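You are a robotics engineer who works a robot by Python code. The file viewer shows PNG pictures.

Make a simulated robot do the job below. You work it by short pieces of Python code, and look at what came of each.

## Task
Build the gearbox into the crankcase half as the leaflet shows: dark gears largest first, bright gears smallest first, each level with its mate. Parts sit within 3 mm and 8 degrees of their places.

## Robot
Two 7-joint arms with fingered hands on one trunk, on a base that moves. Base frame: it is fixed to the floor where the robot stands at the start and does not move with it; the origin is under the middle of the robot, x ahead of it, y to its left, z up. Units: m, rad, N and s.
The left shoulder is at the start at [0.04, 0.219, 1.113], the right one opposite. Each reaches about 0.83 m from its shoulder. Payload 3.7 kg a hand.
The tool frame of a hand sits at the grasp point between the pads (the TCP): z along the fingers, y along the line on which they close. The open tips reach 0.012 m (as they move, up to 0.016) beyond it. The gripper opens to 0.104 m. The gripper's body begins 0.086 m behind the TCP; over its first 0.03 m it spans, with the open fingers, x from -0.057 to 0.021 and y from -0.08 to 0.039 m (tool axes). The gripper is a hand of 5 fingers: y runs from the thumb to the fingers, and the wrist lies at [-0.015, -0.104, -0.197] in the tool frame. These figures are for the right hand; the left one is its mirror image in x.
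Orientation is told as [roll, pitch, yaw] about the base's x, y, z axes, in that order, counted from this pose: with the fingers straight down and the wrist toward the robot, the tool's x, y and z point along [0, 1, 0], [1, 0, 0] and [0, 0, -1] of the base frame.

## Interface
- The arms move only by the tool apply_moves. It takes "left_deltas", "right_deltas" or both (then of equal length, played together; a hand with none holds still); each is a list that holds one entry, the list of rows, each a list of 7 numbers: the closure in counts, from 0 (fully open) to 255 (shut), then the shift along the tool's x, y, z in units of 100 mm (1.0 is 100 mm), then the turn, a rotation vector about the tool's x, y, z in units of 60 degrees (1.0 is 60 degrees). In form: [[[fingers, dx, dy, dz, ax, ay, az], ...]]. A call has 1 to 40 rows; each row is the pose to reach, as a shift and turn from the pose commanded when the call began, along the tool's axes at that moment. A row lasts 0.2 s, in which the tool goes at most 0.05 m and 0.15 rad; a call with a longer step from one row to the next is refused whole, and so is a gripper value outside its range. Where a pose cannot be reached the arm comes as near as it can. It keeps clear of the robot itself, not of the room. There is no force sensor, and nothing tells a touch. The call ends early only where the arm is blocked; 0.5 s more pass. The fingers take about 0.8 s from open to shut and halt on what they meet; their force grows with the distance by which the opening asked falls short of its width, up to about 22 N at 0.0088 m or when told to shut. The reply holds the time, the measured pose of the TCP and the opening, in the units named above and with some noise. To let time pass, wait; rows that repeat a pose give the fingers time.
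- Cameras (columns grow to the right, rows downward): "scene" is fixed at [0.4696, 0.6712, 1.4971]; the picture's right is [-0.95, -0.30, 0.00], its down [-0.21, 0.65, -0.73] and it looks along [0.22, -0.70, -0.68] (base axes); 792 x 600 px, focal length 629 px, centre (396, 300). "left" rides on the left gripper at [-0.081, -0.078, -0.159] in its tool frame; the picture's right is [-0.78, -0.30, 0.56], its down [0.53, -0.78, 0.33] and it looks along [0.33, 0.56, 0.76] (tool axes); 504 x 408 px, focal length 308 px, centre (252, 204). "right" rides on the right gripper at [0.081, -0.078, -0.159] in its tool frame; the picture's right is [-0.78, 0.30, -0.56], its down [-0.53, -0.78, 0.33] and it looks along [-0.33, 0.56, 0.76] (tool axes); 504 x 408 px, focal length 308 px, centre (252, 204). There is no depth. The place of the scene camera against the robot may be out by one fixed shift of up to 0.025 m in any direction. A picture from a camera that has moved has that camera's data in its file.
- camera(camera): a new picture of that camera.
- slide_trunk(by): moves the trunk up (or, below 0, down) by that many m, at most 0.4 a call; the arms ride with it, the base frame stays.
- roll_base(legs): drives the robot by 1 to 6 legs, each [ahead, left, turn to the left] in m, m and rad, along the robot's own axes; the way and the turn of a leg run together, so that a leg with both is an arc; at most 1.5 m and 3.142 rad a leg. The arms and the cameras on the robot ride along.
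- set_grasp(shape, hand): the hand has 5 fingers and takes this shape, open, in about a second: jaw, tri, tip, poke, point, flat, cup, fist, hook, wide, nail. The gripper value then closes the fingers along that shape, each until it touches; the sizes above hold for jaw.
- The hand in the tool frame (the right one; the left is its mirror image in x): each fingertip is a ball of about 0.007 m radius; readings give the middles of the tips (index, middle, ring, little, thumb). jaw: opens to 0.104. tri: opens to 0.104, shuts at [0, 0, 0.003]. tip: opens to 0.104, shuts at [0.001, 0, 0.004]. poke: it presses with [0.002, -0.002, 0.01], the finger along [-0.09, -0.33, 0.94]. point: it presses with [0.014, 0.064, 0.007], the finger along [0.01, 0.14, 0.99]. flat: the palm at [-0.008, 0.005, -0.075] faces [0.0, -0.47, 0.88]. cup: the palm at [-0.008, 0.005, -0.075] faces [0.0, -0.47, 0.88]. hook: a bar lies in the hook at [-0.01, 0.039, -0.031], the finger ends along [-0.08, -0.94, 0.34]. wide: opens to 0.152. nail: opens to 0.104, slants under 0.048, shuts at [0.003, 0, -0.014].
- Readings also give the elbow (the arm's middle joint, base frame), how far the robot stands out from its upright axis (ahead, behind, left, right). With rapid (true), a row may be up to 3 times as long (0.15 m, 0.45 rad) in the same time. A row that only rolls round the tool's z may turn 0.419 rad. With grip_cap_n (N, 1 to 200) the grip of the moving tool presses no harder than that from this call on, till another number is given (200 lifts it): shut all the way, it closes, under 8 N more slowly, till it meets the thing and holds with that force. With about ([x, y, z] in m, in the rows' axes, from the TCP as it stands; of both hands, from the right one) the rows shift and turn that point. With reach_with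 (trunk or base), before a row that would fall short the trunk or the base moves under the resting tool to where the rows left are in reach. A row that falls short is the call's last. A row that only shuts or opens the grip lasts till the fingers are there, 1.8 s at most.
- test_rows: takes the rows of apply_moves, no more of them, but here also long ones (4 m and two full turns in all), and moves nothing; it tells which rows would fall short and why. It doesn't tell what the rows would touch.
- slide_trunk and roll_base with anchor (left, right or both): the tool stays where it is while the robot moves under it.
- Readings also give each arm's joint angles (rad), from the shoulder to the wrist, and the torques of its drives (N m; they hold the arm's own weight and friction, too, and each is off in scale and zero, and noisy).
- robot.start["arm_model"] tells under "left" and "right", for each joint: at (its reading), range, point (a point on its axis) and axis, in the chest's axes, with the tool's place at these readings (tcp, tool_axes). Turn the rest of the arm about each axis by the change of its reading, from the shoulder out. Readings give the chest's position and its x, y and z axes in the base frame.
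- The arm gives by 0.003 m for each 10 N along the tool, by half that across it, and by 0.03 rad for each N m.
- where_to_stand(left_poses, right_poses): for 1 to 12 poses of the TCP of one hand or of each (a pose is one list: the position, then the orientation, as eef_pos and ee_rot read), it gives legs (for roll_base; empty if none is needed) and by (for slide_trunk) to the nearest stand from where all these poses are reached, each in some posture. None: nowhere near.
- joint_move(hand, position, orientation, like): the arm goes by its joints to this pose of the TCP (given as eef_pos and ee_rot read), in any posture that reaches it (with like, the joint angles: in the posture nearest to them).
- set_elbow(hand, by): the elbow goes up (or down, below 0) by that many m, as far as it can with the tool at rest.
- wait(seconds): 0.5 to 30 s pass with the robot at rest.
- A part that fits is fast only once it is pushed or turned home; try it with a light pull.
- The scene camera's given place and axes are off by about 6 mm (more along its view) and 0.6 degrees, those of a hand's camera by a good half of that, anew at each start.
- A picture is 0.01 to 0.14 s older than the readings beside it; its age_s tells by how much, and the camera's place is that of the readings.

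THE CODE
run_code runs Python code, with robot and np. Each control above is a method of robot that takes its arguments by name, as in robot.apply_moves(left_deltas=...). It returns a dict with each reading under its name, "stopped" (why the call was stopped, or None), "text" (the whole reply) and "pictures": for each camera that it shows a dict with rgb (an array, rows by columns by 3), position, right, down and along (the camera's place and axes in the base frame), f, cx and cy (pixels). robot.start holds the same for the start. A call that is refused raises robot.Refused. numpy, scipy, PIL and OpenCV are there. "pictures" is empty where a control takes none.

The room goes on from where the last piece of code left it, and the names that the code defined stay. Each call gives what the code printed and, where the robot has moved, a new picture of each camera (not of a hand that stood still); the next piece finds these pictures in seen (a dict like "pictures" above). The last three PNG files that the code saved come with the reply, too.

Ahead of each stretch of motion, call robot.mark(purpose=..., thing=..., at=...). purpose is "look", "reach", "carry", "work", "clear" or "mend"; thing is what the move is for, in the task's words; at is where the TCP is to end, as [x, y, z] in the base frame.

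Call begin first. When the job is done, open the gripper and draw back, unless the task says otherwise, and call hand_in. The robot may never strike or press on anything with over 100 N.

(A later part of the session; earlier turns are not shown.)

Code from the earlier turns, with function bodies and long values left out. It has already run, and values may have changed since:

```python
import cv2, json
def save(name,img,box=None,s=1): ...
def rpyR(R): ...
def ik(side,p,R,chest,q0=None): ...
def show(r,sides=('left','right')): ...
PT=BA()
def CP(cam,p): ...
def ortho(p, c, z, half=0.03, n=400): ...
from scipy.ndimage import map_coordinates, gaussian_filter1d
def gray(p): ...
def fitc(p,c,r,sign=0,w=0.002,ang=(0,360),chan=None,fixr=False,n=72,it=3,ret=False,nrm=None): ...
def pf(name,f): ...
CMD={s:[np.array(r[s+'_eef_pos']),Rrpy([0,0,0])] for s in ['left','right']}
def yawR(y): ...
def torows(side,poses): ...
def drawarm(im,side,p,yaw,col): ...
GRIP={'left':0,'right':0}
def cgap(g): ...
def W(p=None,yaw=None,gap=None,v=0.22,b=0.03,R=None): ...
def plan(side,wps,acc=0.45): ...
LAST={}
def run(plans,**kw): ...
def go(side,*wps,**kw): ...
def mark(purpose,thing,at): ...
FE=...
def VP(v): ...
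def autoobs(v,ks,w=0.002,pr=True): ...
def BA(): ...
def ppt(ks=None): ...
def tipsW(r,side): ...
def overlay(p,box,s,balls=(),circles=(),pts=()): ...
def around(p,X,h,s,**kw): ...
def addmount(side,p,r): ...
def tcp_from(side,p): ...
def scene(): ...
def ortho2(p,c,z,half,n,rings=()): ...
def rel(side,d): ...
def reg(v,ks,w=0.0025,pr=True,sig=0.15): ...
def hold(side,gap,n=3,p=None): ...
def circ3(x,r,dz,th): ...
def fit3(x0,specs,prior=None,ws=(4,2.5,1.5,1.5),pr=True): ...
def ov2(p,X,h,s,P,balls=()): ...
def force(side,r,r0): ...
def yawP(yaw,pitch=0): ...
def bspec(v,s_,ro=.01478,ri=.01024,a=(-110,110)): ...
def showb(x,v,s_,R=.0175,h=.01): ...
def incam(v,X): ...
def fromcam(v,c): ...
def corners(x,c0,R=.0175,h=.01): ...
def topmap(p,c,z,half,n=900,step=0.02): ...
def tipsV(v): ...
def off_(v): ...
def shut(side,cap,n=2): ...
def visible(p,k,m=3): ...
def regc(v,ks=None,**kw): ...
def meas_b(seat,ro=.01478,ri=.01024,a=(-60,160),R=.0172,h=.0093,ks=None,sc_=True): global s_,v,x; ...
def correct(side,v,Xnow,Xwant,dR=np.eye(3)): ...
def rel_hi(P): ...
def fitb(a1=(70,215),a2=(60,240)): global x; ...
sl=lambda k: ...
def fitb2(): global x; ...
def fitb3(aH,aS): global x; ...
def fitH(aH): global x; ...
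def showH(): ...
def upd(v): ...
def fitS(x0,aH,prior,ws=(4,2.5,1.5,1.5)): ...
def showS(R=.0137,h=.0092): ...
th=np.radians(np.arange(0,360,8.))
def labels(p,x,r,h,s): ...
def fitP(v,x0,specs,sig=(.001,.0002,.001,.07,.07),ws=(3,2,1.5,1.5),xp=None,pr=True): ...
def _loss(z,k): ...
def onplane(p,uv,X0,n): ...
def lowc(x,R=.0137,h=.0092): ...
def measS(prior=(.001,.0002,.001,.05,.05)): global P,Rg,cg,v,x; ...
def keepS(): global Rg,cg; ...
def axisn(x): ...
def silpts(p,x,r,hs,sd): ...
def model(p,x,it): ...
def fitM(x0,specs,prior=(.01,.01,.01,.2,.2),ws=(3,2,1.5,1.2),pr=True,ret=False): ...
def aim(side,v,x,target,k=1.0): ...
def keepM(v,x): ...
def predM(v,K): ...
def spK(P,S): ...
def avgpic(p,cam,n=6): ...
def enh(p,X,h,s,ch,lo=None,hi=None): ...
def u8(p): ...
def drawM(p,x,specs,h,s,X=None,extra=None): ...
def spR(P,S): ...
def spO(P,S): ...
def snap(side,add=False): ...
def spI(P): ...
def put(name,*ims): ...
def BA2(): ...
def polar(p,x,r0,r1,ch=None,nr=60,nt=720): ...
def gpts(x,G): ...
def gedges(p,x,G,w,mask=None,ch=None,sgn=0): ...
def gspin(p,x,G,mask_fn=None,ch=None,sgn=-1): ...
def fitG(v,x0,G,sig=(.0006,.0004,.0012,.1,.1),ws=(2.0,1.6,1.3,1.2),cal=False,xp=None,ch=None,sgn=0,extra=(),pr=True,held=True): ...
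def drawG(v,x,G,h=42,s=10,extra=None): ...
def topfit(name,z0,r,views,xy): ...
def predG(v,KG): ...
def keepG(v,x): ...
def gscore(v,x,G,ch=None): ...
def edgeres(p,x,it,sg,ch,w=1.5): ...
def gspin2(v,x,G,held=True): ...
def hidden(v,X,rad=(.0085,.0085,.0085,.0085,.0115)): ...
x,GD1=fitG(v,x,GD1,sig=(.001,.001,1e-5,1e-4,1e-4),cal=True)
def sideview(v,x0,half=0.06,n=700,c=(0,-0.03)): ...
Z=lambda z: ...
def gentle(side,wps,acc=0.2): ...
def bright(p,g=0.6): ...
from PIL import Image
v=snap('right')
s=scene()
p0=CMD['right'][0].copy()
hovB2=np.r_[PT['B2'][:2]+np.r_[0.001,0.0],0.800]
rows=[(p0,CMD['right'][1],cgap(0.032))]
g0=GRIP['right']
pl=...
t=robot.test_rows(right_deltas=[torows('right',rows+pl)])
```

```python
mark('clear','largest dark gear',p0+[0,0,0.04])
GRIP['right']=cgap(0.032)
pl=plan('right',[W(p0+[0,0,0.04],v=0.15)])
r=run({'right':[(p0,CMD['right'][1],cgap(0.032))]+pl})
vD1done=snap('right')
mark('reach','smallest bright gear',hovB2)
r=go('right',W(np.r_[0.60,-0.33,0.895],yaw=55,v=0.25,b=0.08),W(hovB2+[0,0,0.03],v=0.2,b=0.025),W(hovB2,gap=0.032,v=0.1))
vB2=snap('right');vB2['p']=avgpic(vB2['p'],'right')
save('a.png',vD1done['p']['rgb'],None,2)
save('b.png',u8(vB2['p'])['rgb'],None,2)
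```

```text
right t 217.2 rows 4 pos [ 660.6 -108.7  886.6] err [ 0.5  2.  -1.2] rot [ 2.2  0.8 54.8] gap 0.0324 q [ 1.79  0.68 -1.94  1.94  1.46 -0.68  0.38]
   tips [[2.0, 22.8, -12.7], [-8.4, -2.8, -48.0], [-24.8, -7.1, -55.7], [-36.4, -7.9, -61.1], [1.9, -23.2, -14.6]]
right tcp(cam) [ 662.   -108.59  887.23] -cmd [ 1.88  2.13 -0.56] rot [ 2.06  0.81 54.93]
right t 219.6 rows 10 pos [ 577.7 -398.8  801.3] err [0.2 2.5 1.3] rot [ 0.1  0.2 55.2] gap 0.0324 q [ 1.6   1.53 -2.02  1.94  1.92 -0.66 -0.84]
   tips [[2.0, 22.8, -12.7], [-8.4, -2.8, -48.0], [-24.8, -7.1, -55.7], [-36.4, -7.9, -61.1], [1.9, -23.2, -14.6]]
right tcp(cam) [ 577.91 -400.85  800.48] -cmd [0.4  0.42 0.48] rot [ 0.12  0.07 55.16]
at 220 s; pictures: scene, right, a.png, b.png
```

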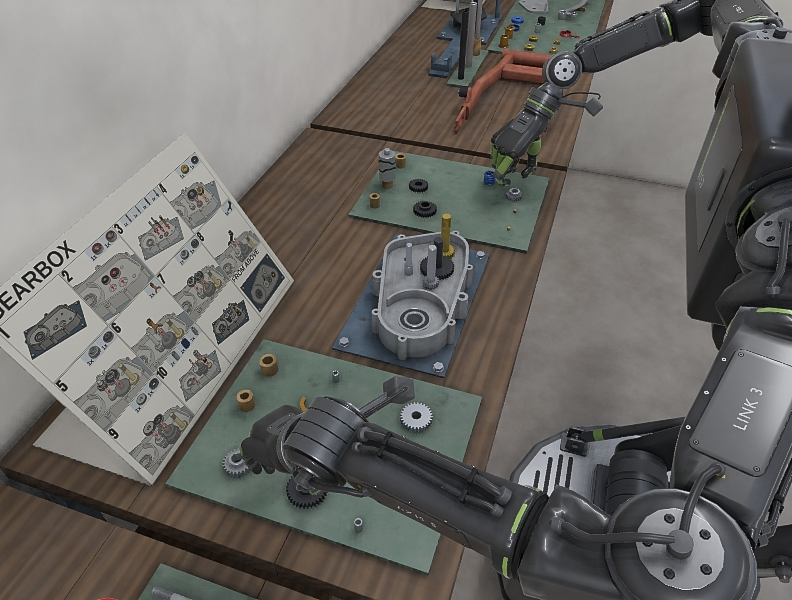

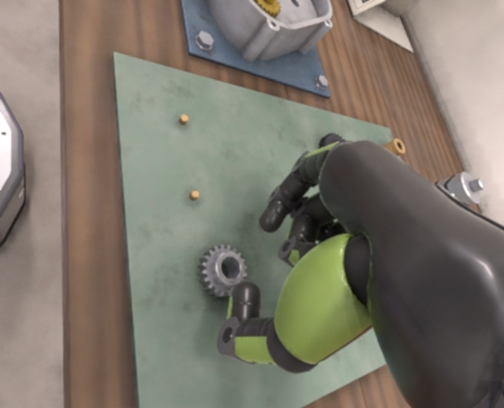

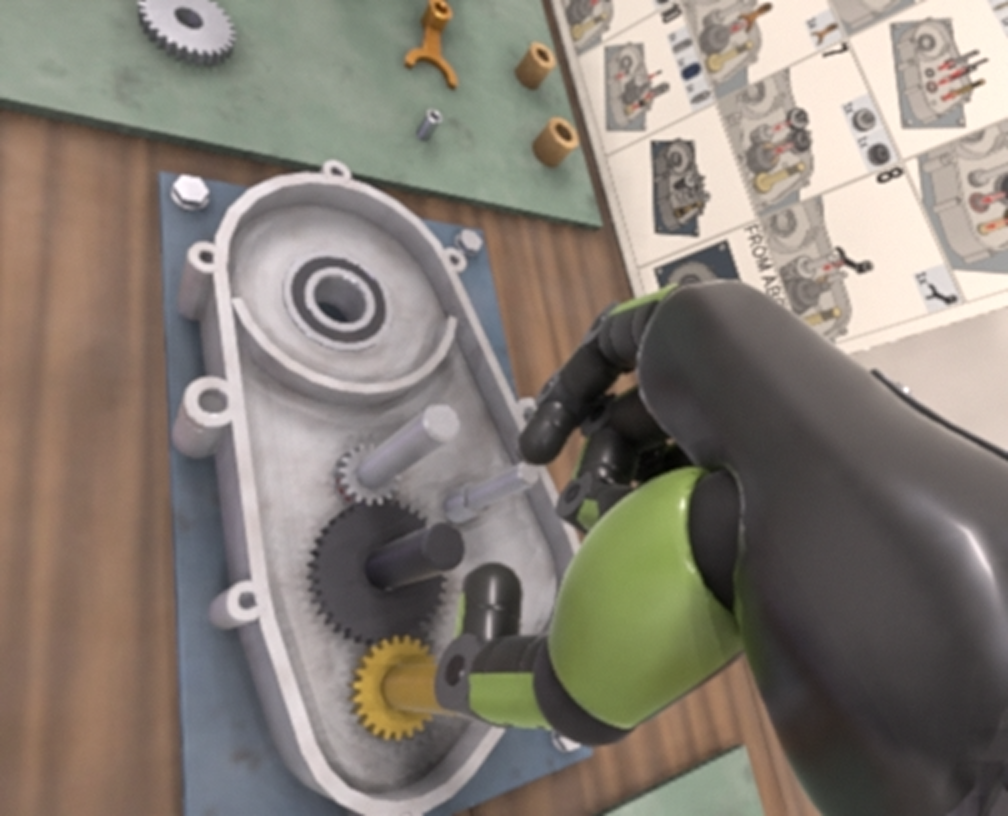

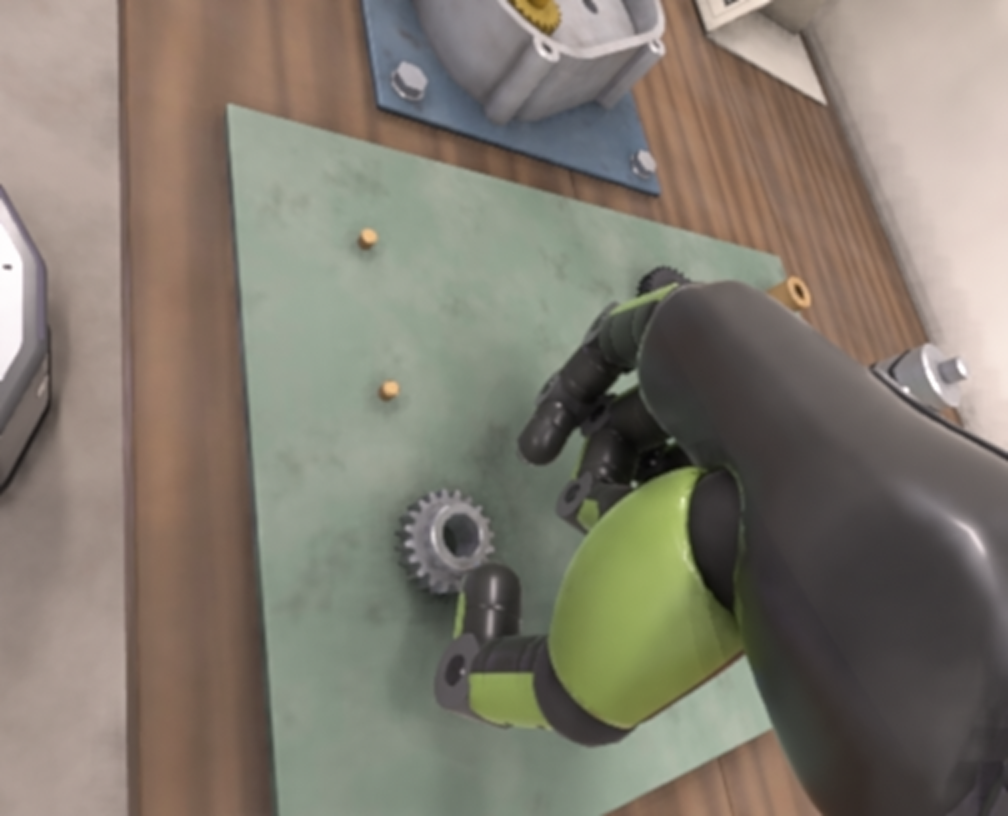

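```python
regc(vD1done,['dnear','f','crank','c','e','d'])
P=VP(vD1done)
best=[]
for z in (0.802,0.804,0.806,0.808):
    x=np.r_[PT['sout'][:2],z,0,0,0];x[5]=gspin2(vD1done,x,GD1)
    xx=fitG(vD1done,x,GD1,sig=(.002,.002,.004,.01,.01),held=False)
print()
for k,r_,z in (('oT',.007,.8598),('iT',.0055,.8736)):
    f=fitc(P,PT[k],r_,0,0.0015);print(k,(f[0]*1000).round(2),f[1]*2000,f[2])
regc(vB2,['B2','b','a','NR','FR','peg'])
P2=VP(vB2)
for r_,sg in ((.0067,1),(.0092,0)):
    f=fitc(P2,PT['B2'],r_,sg,0.0012);print((f[0]*1000).round(2),f[1]*2000,f[2])
put('a.png',drawG(vD1done,xx,GD1,h=50,s=8),around(bright(u8(P2),0.8),PT['B2'],40,10))
put('b.png',sideview(vB2,-0.0015,half=0.05,n=800),sideview(vB2,0.002,half=0.05,n=800))
```

```text
reg ['dnear', 'f', 'crank', 'c', 'e', 'd'] res px [ 0.02 -0.   -0.07 -0.04  0.03 -0.01  0.02  0.07  0.1   0.08 -0.08 -0.09] 
  tcp [ 662.03 -109.41  887.66] -cmd [ 84.51 291.86  87.66] [ 2.02  0.86 54.89]
c [ 658.4  -109.78  807.21] tilt [-0.3 -0. ] spin 8.1 moved in tool [ 1.18 -1.4  -5.15] res ['0.17/0.57/32', '-0.34/0.58/25', '0.14/0.66/64', '-0.19/0.64/27']
c [ 659.37 -109.44  805.67] tilt [-0.2 -0.4] spin -0.2 moved in tool [ 0.46 -0.51 -1.65] res ['-0.13/0.46/32', '0.07/0.20/20', '0.01/0.58/65', '0.04/0.26/25']
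c [ 659.33 -109.4   805.81] tilt [-0.1 -0.4] spin -0.2 moved in tool [ 0.45 -0.47  0.21] res ['-0.12/0.48/32', '0.08/0.24/20', '0.06/0.55/64', '0.04/0.24/25']
c [ 659.22 -109.44  806.11] tilt [-0.1 -0.4] spin -0.2 moved in tool [ 0.46 -0.55  1.91] res ['-0.04/0.54/31', '0.11/0.26/20', '0.03/0.53/64', '0.07/0.22/24']

oT [ 659.26 -109.41  859.8 ] 16.099848122731114 0.10144259446038043
iT [659.73 -69.79 873.6 ] 13.52119781244918 0.09691605779409314
reg ['B2', 'b', 'a', 'NR', 'peg'] res px [ 0.01  0.16 -0.36 -0.1   0.1   0.21 -0.15  0.    0.69 -0.23] 
  tcp [ 578.75 -402.58  801.41] -cmd [ 1.24 -1.31  1.41] [3.000e-02 3.200e-01 5.504e+01]
[ 576.53 -401.17  787.11] 13.711181195844166 0.08037416609192735
[ 576.4  -401.38  787.11] 21.497386410086577 0.10155827405238568
at 220 s; pictures: a.png, b.png
```

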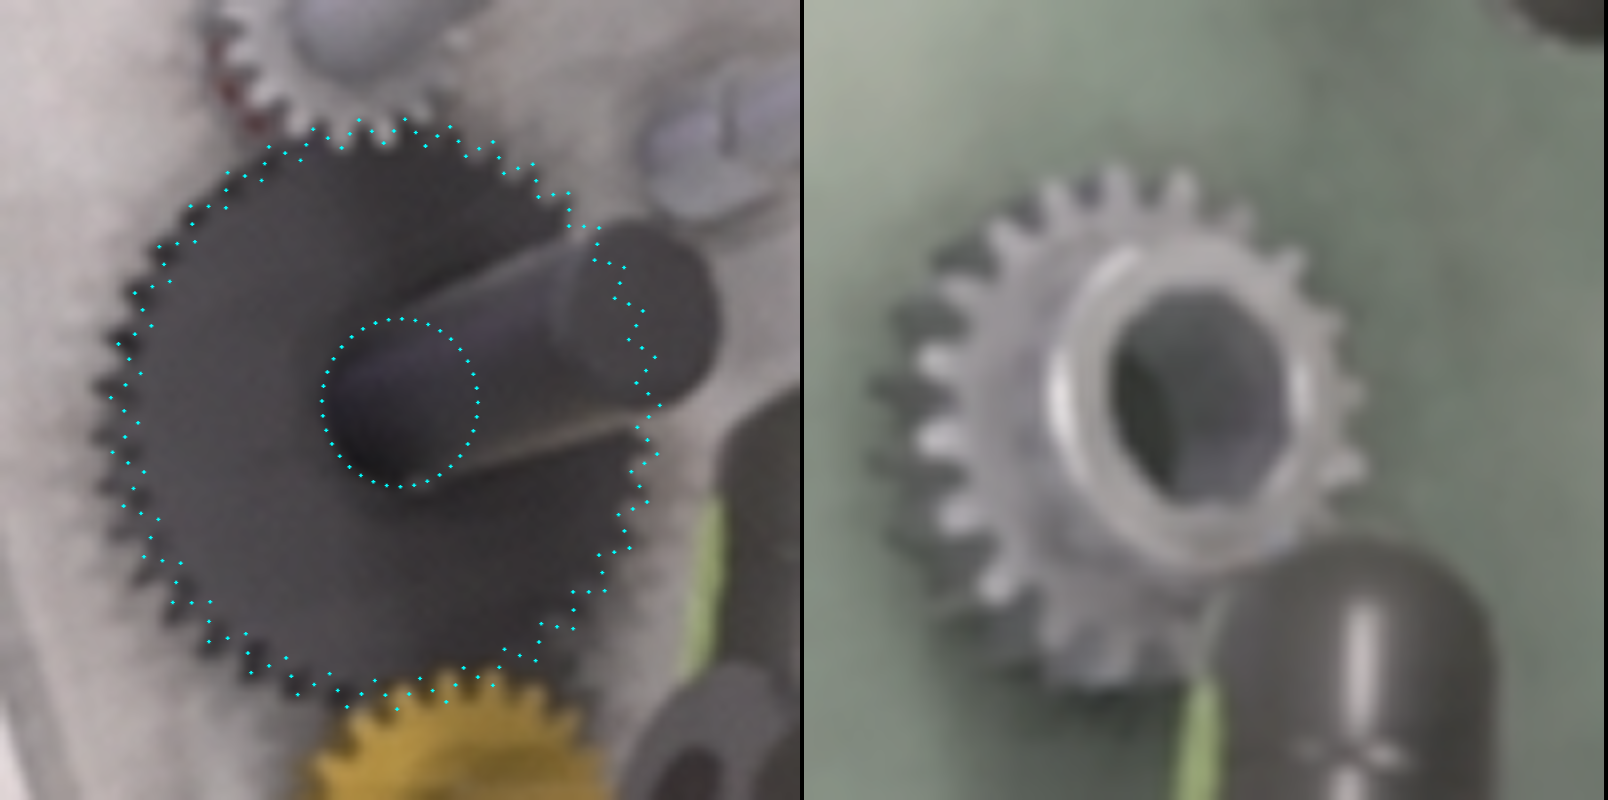

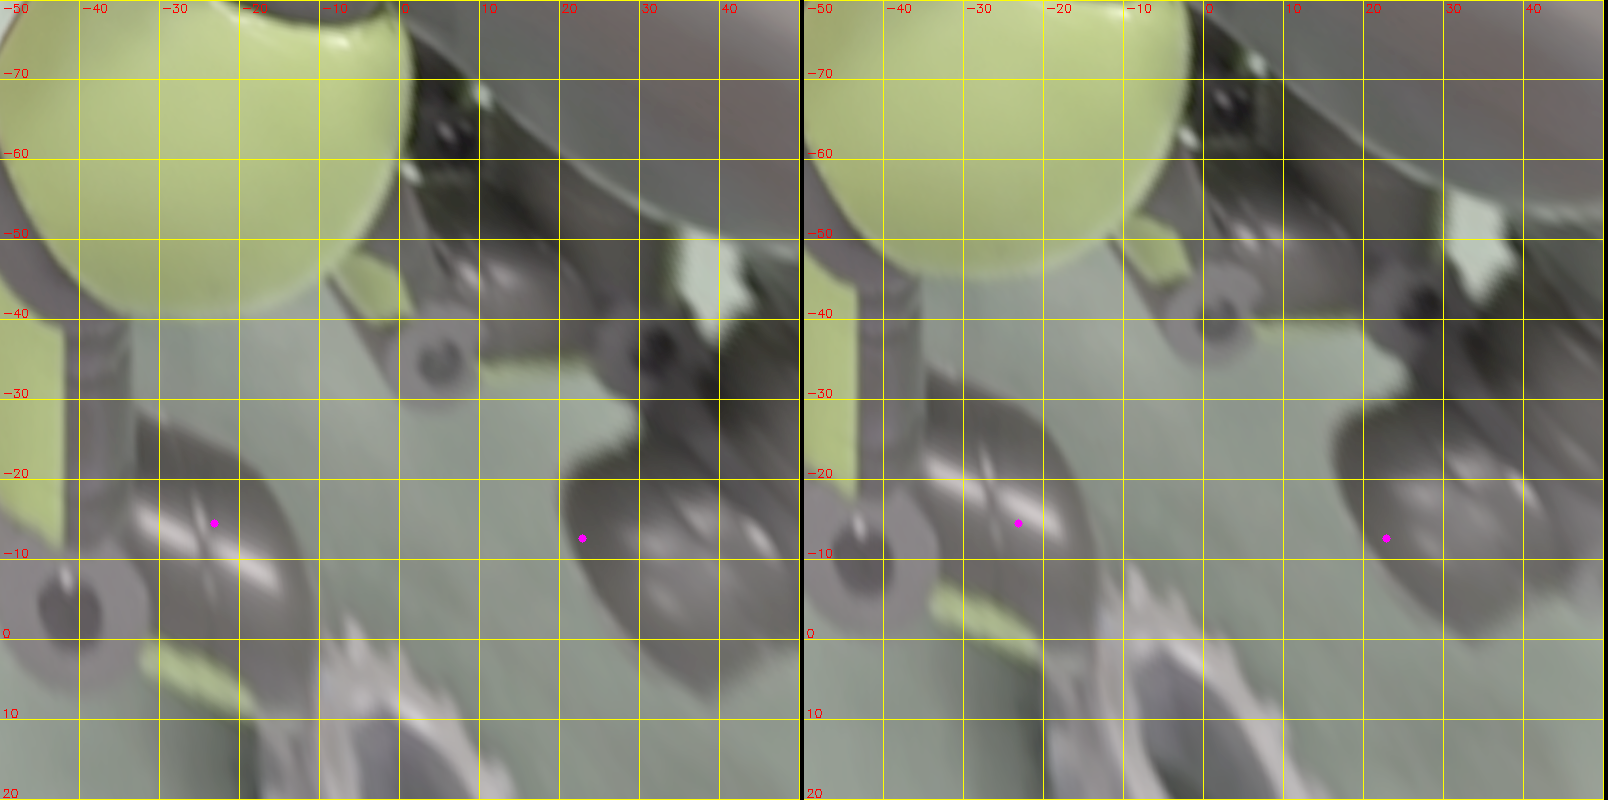

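```python
PT['B2'][:2]=[0.5765,-0.4013]
mid=vB2['t2']+vB2['R2']@np.r_[0.002,-0.0002,0]
d=PT['B2']-mid;print(d*1000)
pg=CMD['right'][0]+np.r_[d[:2],0];pg[2]=0.7632
free=LAST['r']
mark('reach','smallest bright gear',pg)
r=go('right',W(pg+[0,0,0.012],gap=0.038,v=0.08,b=0.005),W(pg,v=0.03))
print(force('right',r,free).round(1))
v=snap('right');regc(v,['B2','b','a','NR','peg']);print((tipsV(v)*1000).round(1))
put('a.png',around(bright(u8(VP(v)),0.8),PT['B2'],70,6))
```

```text
[ -0.49798236   0.29819438 -14.30149081]
right t 220.6 rows 4 pos [ 576.8 -402.2  763. ] err [-0.2 -1.2 -0.2] rot [ 0.1  0.1 55.1] gap 0.037 q [ 1.52  1.48 -2.06  1.89  1.96 -0.55 -0.92]
   tips [[0.8, 26.4, -12.8], [-8.4, -2.8, -48.0], [-24.8, -7.1, -55.7], [-36.4, -7.9, -61.1], [1.1, -25.9, -15.1]]
[ 0.4  0.2 -0.3]
right tcp(cam) [ 578.19 -402.96  764.15] -cmd [ 1.18 -1.99  0.95] rot [ 0.12  0.1  55.08]
reg ['B2', 'peg'] res px [-0.08  0.02  0.06 -0.03] 
  tcp [ 577.37 -402.49  763.75] -cmd [ 0.36 -1.52  0.55] [2.500e-01 4.000e-02 5.499e+01]
[[ 591.9 -380.4  776.5]
 [ 582.8 -409.7  811.7]
 [ 593.8 -422.6  819.3]
 [ 602.9 -430.   824.7]
 [ 561.7 -423.1  778.9]]
at 221 s; pictures: scene, right, a.png
```

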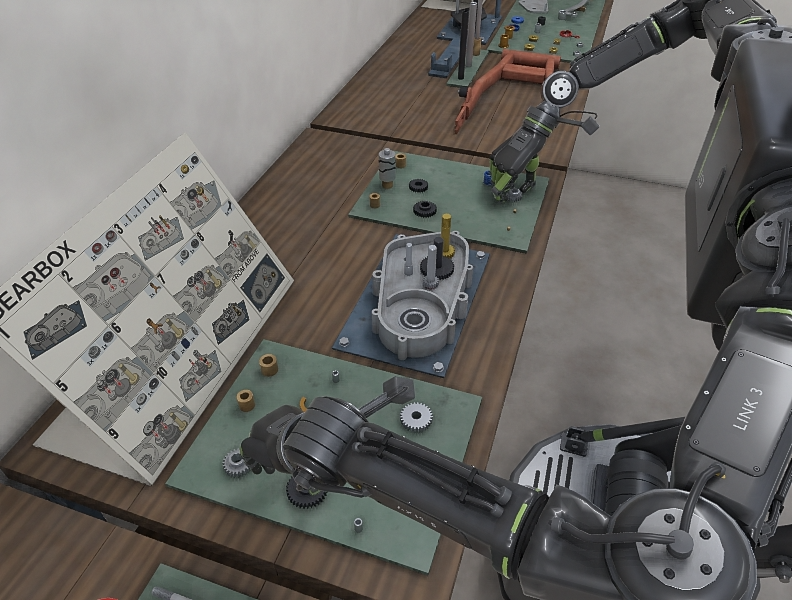

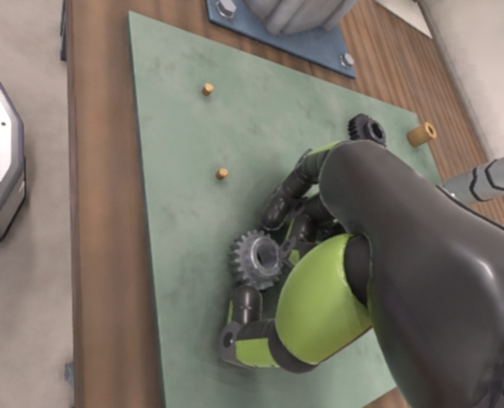

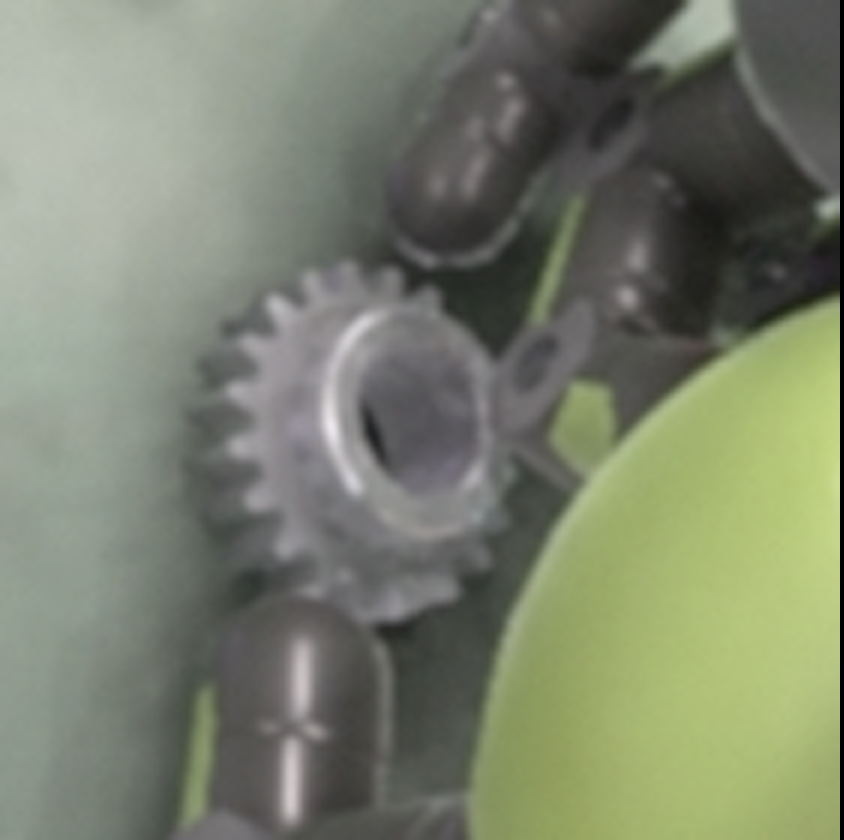

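```python
vB2open=v
mark('reach','smallest bright gear',pg)
r=shut('right',6,2)
v=snap('right');v['p']=avgpic(v['p'],'right');v['dp']=vB2open['dp'].copy()
regc(v,['peg','D3','NR']);print((tipsV(v)*1000).round(1))
vB2grip=v
f=fitc(VP(v),PT['B2'],.0067,1,0.0015);print((f[0]*1000).round(2),f[1]*2000,f[2])
put('a.png',around(bright(u8(VP(v)),0.8),PT['B2'],70,6))
```

```text
right t 221.9 rows 2 pos [ 575.4 -401.8  764.6] err [-1.6 -0.8  1.4] rot [ 0.1  0.1 55.1] gap 0.0235 q [ 1.52  1.48 -2.06  1.89  1.96 -0.55 -0.92]
   tips [[1.7, 17.1, -12.9], [-8.3, -3.1, -53.3], [-24.6, -6.5, -58.1], [-35.7, -8.4, -64.8], [1.4, -21.1, -14.6]]
right tcp(cam) [ 577.71 -402.24  764.36] -cmd [ 0.7  -1.27  1.16] rot [ 0.    0.06 55.09]
reg ['peg'] res px [ 0. -0.] 
  tcp [ 577.72 -402.11  764.45] -cmd [ 0.71 -1.14  1.25] [1.00e-02 5.00e-02 5.51e+01]
[[ 586.1 -387.1  777.3]
 [ 582.8 -409.4  817.8]
 [ 594.2 -421.5  822.6]
 [ 602.2 -429.4  829.3]
 [ 564.5 -418.6  779.1]]
[ 577.35 -400.9   787.11] 13.795584253383163 0.18682727104692154
at 222 s; pictures: scene, right, a.png
```

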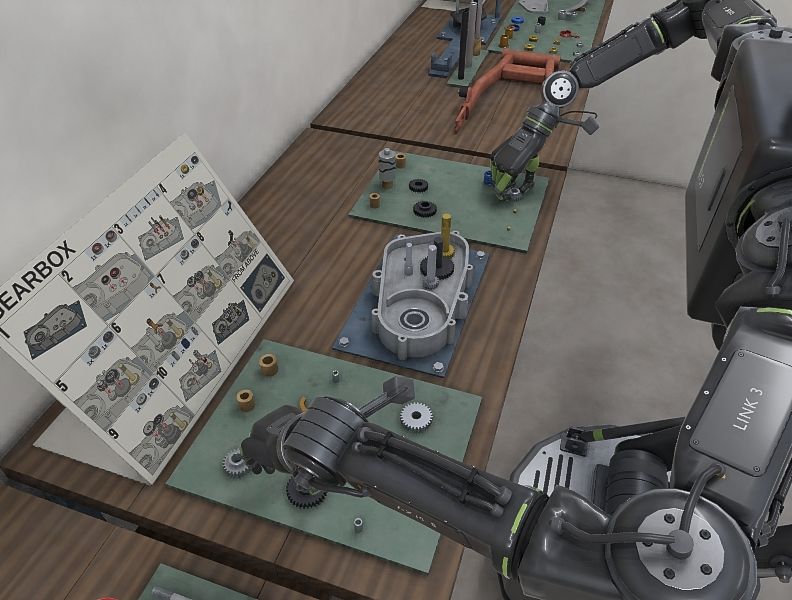

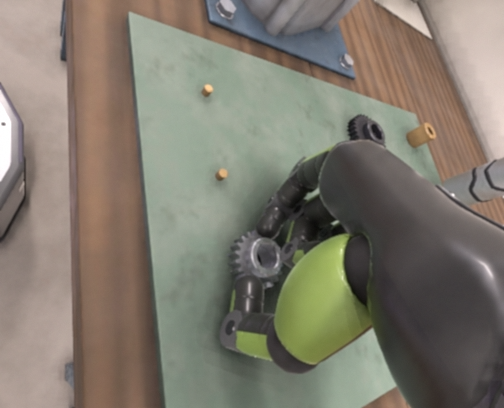

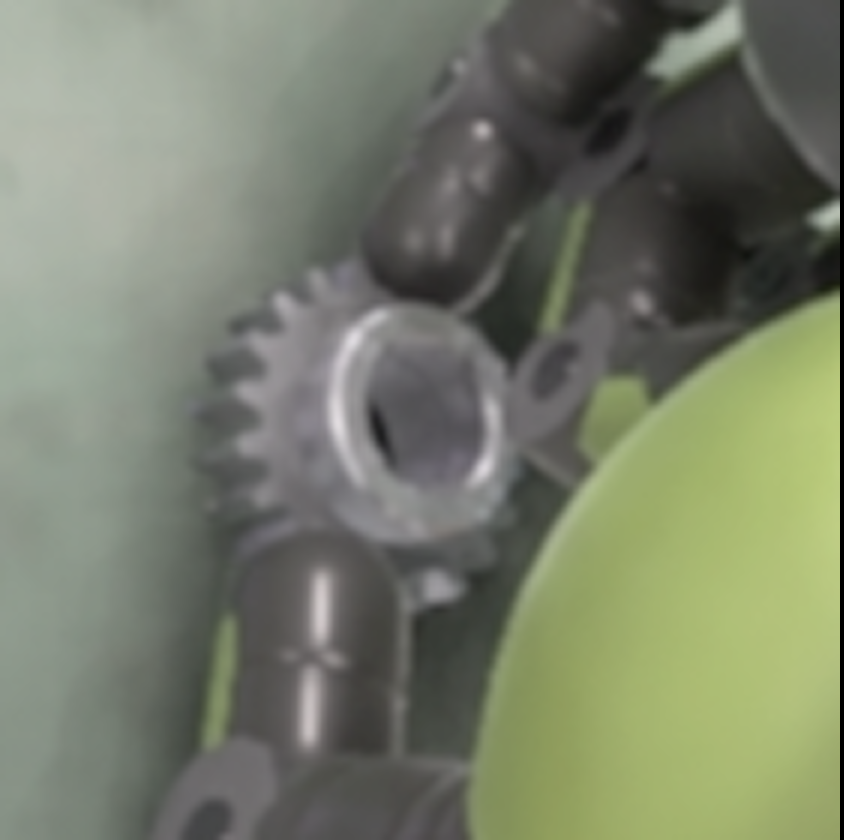

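```python
def teeth(v,c,z,r0,r1,ch=None):
    I,rr,t=polar(VP(v),np.r_[c[:2],z,0,0],r0,r1,ch,nr=8)
    s=I.mean(0);s=s-gaussian_filter1d(s,25,mode='wrap');F=np.fft.rfft(s);k=np.argsort(-np.abs(F[10:50]))[:3]+10
    print(k,np.abs(F[k]).round());return k[0],F[k[0]]
N,F=teeth(vB2,PT['B2'],0.7804,0.0145,0.016)
GB2=dict(N=int(N),rt=0.00077*(N+2),rr=0.00077*(N-2)+.0001,a=1.45,rb=0.00685,t=0.0093,hub=0.0067,rh=0.01075)
x=np.r_[PT['B2'],0,0,-np.angle(F)/N]
x,GB2=fitG(vB2,x,GB2,sig=(.001,.001,.0002,.002,.002),cal=True);print(GB2)
a=drawG(vB2,x,GB2,h=36,s=11)
x2=np.r_[0.5773,-0.4009,PT['B2'][2],0,0,0];x2[5]=gspin2(vB2grip,x2,GB2)
x2=fitG(vB2grip,x2,GB2,sig=(.001,.001,.0002,.002,.002))
x3=fitG(vB2grip,x2,GB2,sig=(.001,.001,.0005,.1,.1))
put('a.png',a,drawG(vB2grip,x2,GB2,h=36,s=11))
```

```text
[20 19 21] [7997. 3393. 2175.]
c [ 576.52 -401.32  787.11] tilt [-0. -0.] spin -2.1 moved in tool [-0.03 -0.01  0.  ] res ['0.02/0.16/16', '0.02/0.13/14', '0.00/0.07/30', '0.00/0.23/36', '-0.01/0.18/25']
{'N': 20, 'rt': np.float64(0.01674287103095027), 'rr': np.float64(0.014040565743101922), 'a': np.float64(1.501021911624041), 'rb': np.float64(0.006888060459035473), 't': 0.0093, 'hub': 0.0067, 'rh': np.float64(0.010766005950280851)}
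c [ 577.39 -401.06  787.09] tilt [-0. -0.] spin 16.3 moved in tool [-0.17 -0.08  0.02] res ['0.12/0.24/11', '0.30/0.36/12', '0.12/0.19/21', '-0.09/0.18/26', '-0.12/0.18/21']
c [ 577.49 -401.04  786.96] tilt [-0.1 -0.1] spin 16.2 moved in tool [-0.07  0.07  0.13] res ['0.14/0.18/11', '0.27/0.32/12', '0.11/0.19/21', '-0.07/0.18/26', '-0.12/0.16/21']
at 222 s; pictures: a.png
```

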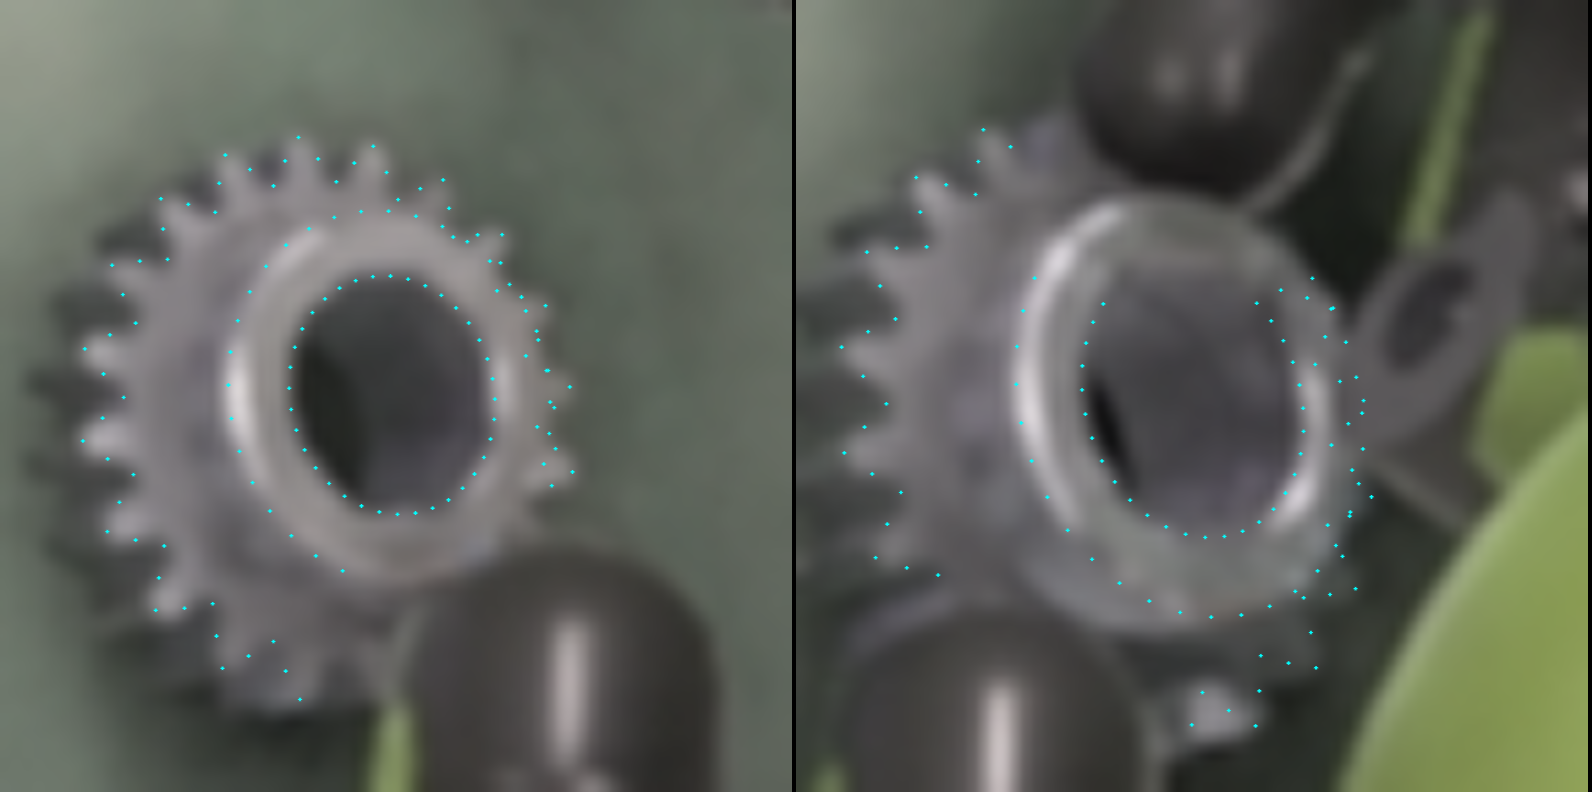

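```python
KB2=keepG(vB2grip,x2)
inT=vB2grip['R2'].T@(x2[:3]-vB2grip['t2']);print('B2 in tool',inT*1000)
Rc=CMD['right'][1]
hov=np.r_[PT['iT'][:2],PT['iT'][2]+0.016+0.006]-Rc@inT-np.r_[0.001,0,0]
print(hov)
mark('carry','smallest bright gear',hov)
p0=CMD['right'][0].copy()
r=run({'right':[(p0+[0,0,z],Rc,255) for z in (0.004,0.012,0.020,0.028)]},grip_cap_n=6)
v=snap('right');v['p']=avgpic(v['p'],'right',4);v['t2'],v['R2']=v['t'],v['R']
xp=predG(v,KB2);print((xp[:3]*1000).round(2),np.degrees(xp[3:]).round(1))
x=fitG(v,xp,GB2,sig=(.001,.001,.001,.1,.1))
put('a.png',drawG(v,xp,GB2,h=36,s=11),drawG(v,x,GB2,h=36,s=11))
```

```text
B2 in tool [  0.87602581   0.65445587 -22.63445221]
[ 0.65924222 -0.07033857  0.87296555]
right t 223.2 rows 4 pos [ 576.4 -401.2  791.9] err [-0.6 -0.2  0.7] rot [ 0.1  0.1 55.1] gap 0.0228 q [ 1.56  1.52 -2.01  1.94  1.92 -0.64 -0.85]
   tips [[1.7, 17.1, -12.9], [-8.2, -4.0, -53.1], [-24.3, -5.2, -61.4], [-35.7, -6.8, -66.8], [1.4, -21.1, -14.6]]
right tcp(cam) [ 577.54 -402.72  790.72] -cmd [ 0.52 -1.75 -0.48] rot [ 0.08  0.16 55.21]
[ 577.25 -401.65  813.35] [-0.1  0.1 16.4]
c [ 577.16 -401.63  812.98] tilt [0.1 0.7] spin 15.4 moved in tool [ 0.08 -0.03  0.37] res ['0.10/0.28/12', '-0.01/0.58/10', '0.02/0.23/21', '0.05/0.15/28', '0.07/0.18/25']
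at 223 s; pictures: scene, right, a.png
```

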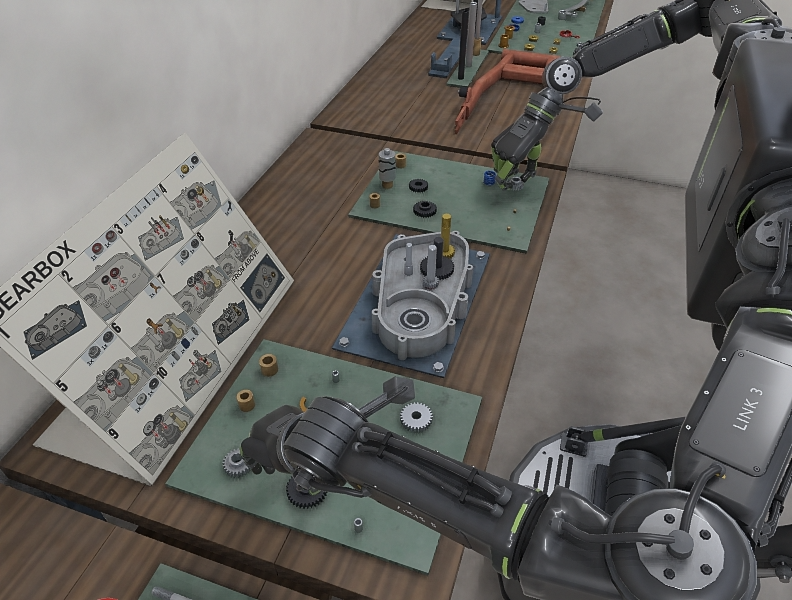

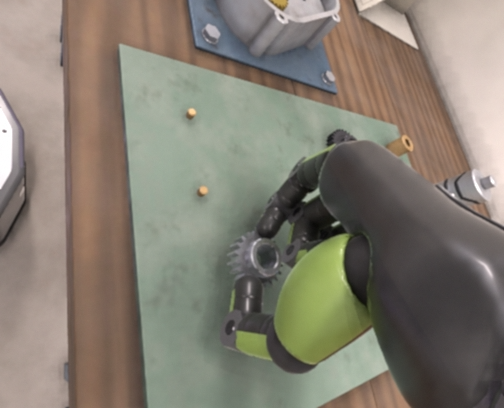

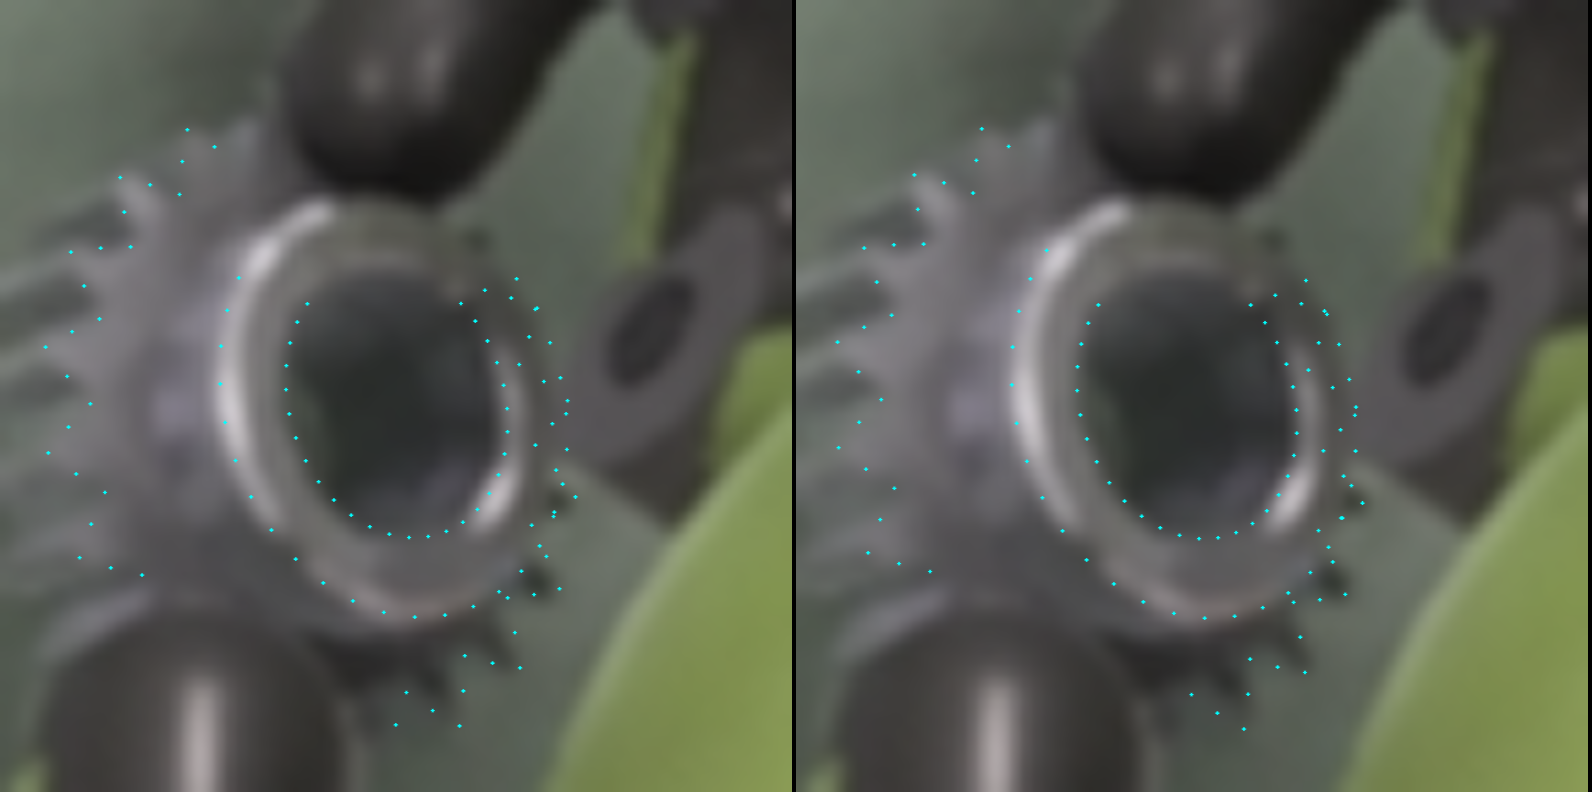

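```python
hov=np.r_[0.6598,-0.0695,PT['iT'][2]+0.016+0.003]-Rc@inT-np.r_[0.001,0.001,0]
mark('carry','smallest bright gear',hov)
pl=gentle('right',[W(np.r_[0.585,-0.33,0.875],v=0.14,b=0.06),W(np.r_[hov[0]-0.004,hov[1]-0.02,0.893],v=0.16,b=0.018),W(hov+[0,0,0.008],v=0.06,b=0.004),W(hov,v=0.03)])
print(len(pl),[np.round(p[0]*1000).tolist() for p in pl])
r=run({'right':pl})
v=snap('right');v['p']=avgpic(v['p'],'right',6);regc(v,['dnear','f','crank','c','e','d'])
xp=predG(v,KB2);print((xp[:3]*1000).round(2),np.degrees(xp[3:]).round(1))
x=fitG(v,xp,GB2,sig=(.001,.001,.0005,.1,.1))
ring=circ3(np.r_[PT['iT'],0,0],.0065,-.001,th)
put('a.png',drawG(v,xp,GB2,h=40,s=10,extra=ring),around(u8(VP(v)),xp[:3],40,10))
```

```text
17 [[578.0, -396.0, 797.0], [579.0, -386.0, 808.0], [580.0, -372.0, 825.0], [583.0, -354.0, 845.0], [587.0, -331.0, 861.0], [593.0, -305.0, 873.0], [601.0, -277.0, 879.0], [609.0, -247.0, 881.0], [618.0, -218.0, 883.0], [627.0, -189.0, 886.0], [635.0, -159.0, 888.0], [644.0, -130.0, 890.0], [651.0, -105.0, 892.0], [656.0, -87.0, 889.0], [658.0, -77.0, 882.0], [659.0, -72.0, 875.0], [659.0, -72.0, 870.0]]
right t 227.0 rows 17 pos [659.3 -70.3 870.7] err [0.2 1.2 0.7] rot [ 0.   0.2 55.1] gap 0.0231 q [ 1.7   0.58 -1.88  1.92  1.26 -0.73  0.54]
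   tips [[1.7, 17.1, -12.9], [-8.2, -4.0, -53.1], [-24.3, -5.2, -61.4], [-37.0, -7.4, -67.7], [1.3, -21.4, -14.0]]
right tcp(cam) [659.65 -72.28 871.26] -cmd [ 0.51 -0.74  1.29] rot [4.000e-02 1.800e-01 5.508e+01]
reg ['dnear', 'f', 'crank', 'c', 'e', 'd'] res px [ 0.15 -0.01 -0.    0.06  0.04  0.09 -0.05 -0.04 -0.12 -0.02 -0.02 -0.05] 
  tcp [660.42 -71.62 870.16] -cmd [ 1.27 -0.08  0.2 ] [5.000e-02 1.900e-01 5.508e+01]
[660.13 -70.52 892.79] [-0.1  0.1 16.2]
c [659.28 -71.05 892.58] tilt [2.  2.4] spin 15.8 moved in tool [ 0.39 -0.92  0.22] res ['-0.16/0.53/11', '0.16/0.48/12', '0.27/0.39/22', '0.16/0.35/29', '0.14/0.52/24']
at 227 s; pictures: scene, right, a.png
```

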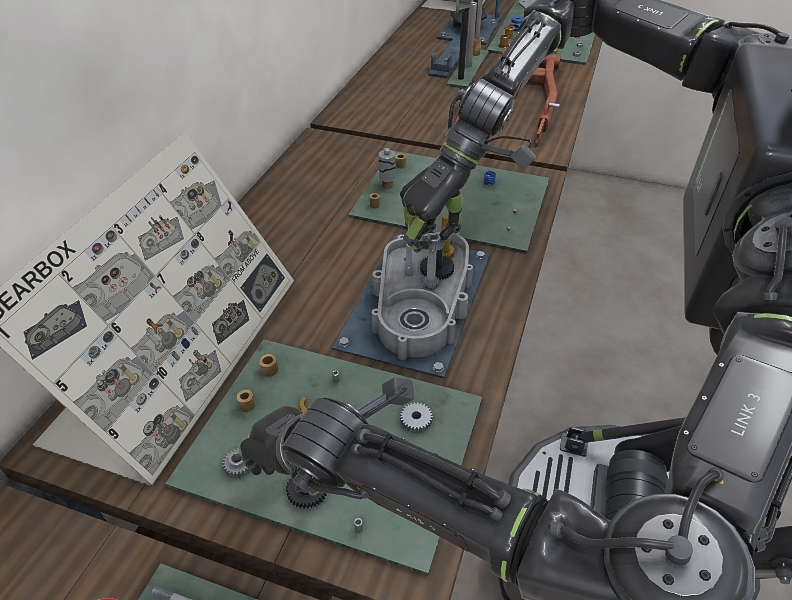

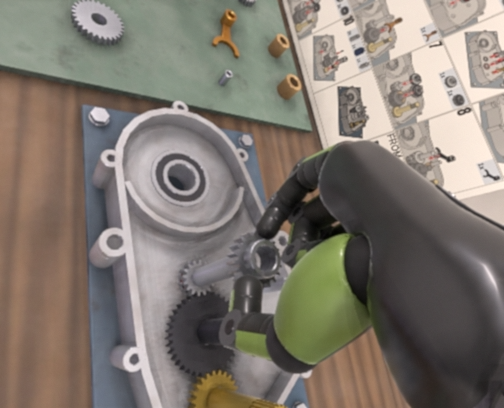

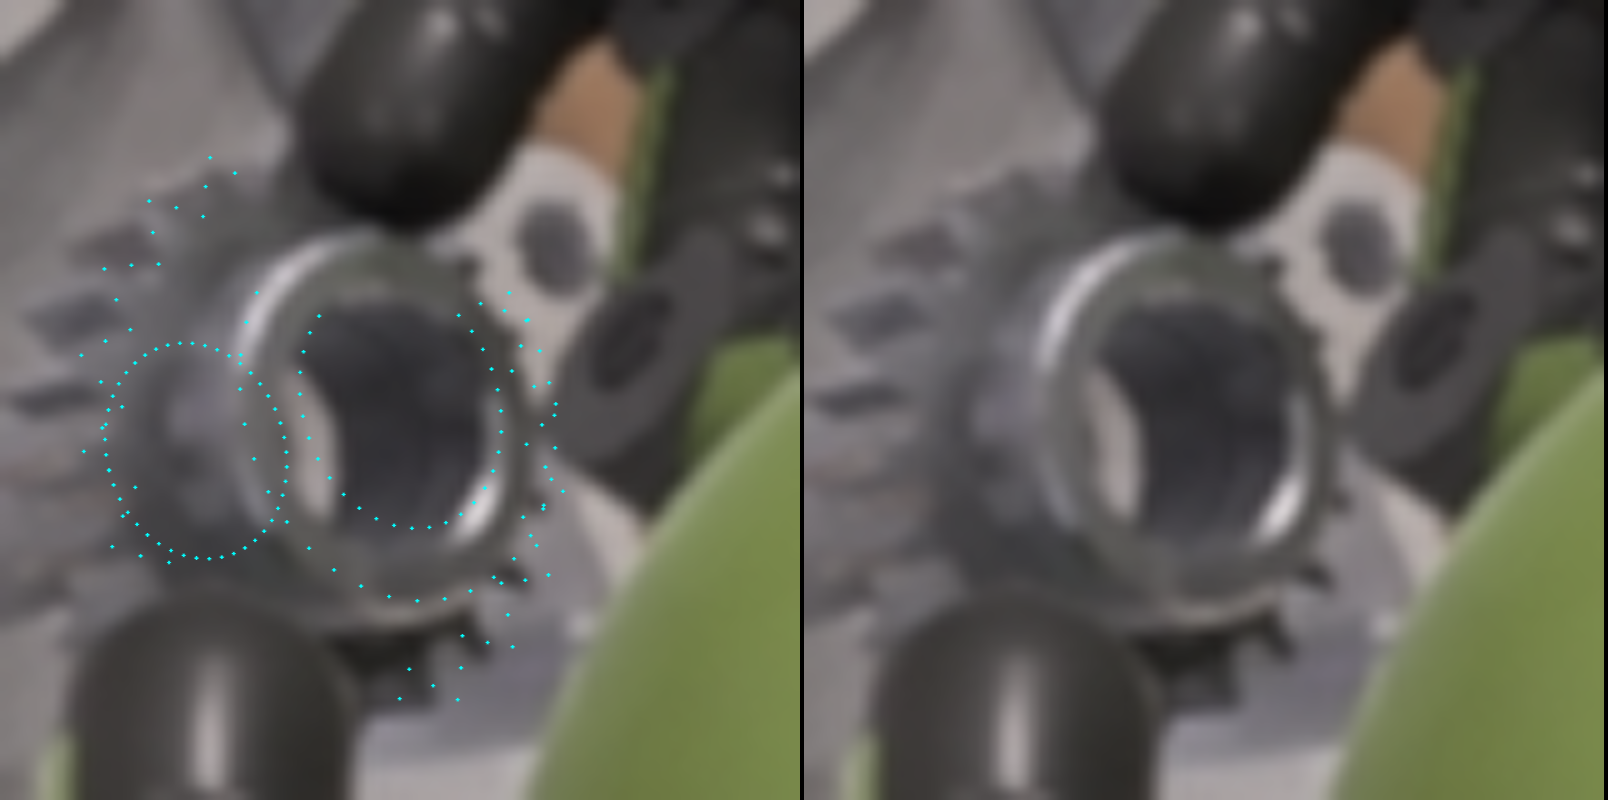

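```python
vB2h=v
for sg in ((.001,.001,.0005,.1,.1),(.001,.001,.001,.1,.1),(.001,.001,.0005,.03,.03)):
    y=x.copy()
    for i in range(2): y=fitG(v,y,GB2,sig=sg,xp=xp+np.r_[0,0,-0.0005,0,0,0],ws=(1.6,1.3,1.2,1.0),pr=i==1)
    print('  bottom',((y[:3]-axisn(y)*0.016)*1000).round(2))
y=x.copy()
for i in range(2): y=fitG(v,y,GB2,sig=(.001,.001,.0007,.1,.1),xp=xp+np.r_[0,0,-0.0005,0,0,0],ws=(1.6,1.3,1.2,1.0),pr=i==1)
bot=circ3(y[:5],GB2['rb'],-0.016,th)
sh=np.vstack([silpts(VP(v),np.r_[PT['iT'],0,0],.0065,np.linspace(-.05,-.012,20),s) for s in (1,-1)])
put('a.png',drawG(v,y,GB2,h=40,s=11,extra=bot),ov2(bright(u8(VP(v)),0.8),y[:3]-[0,0,0.03],60,7,sh))
```

```text
c [659.6  -71.09 892.09] tilt [3.1 1. ] spin 16.2 moved in tool [ 0.11 -0.77  0.21] res ['0.02/0.48/10', '0.13/0.62/12', '0.21/0.38/23', '0.09/0.42/29', '0.12/0.68/24']
  bottom [659.32 -70.22 876.11]
c [659.87 -71.07 891.72] tilt [3.2 0.6] spin 16.1 moved in tool [-0.1  -0.6   0.57] res ['0.02/0.41/10', '0.13/0.56/11', '0.17/0.35/23', '0.04/0.47/29', '0.09/0.68/24']
  bottom [659.71 -70.18 875.74]
c [659.64 -71.   892.04] tilt [2.3 0.9] spin 15.8 moved in tool [ 0.12 -0.67  0.25] res ['0.04/0.35/10', '0.25/0.63/12', '0.17/0.42/23', '0.08/0.42/29', '0.29/0.60/24']
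  bottom [659.39 -70.36 876.05]
c [659.7  -71.08 891.95] tilt [3.1 0.9] spin 16.2 moved in tool [ 0.03 -0.7   0.35] res ['-0.02/0.47/10', '0.16/0.60/12', '0.22/0.38/23', '0.06/0.44/29', '0.08/0.71/24']
at 227 s; pictures: a.png
```

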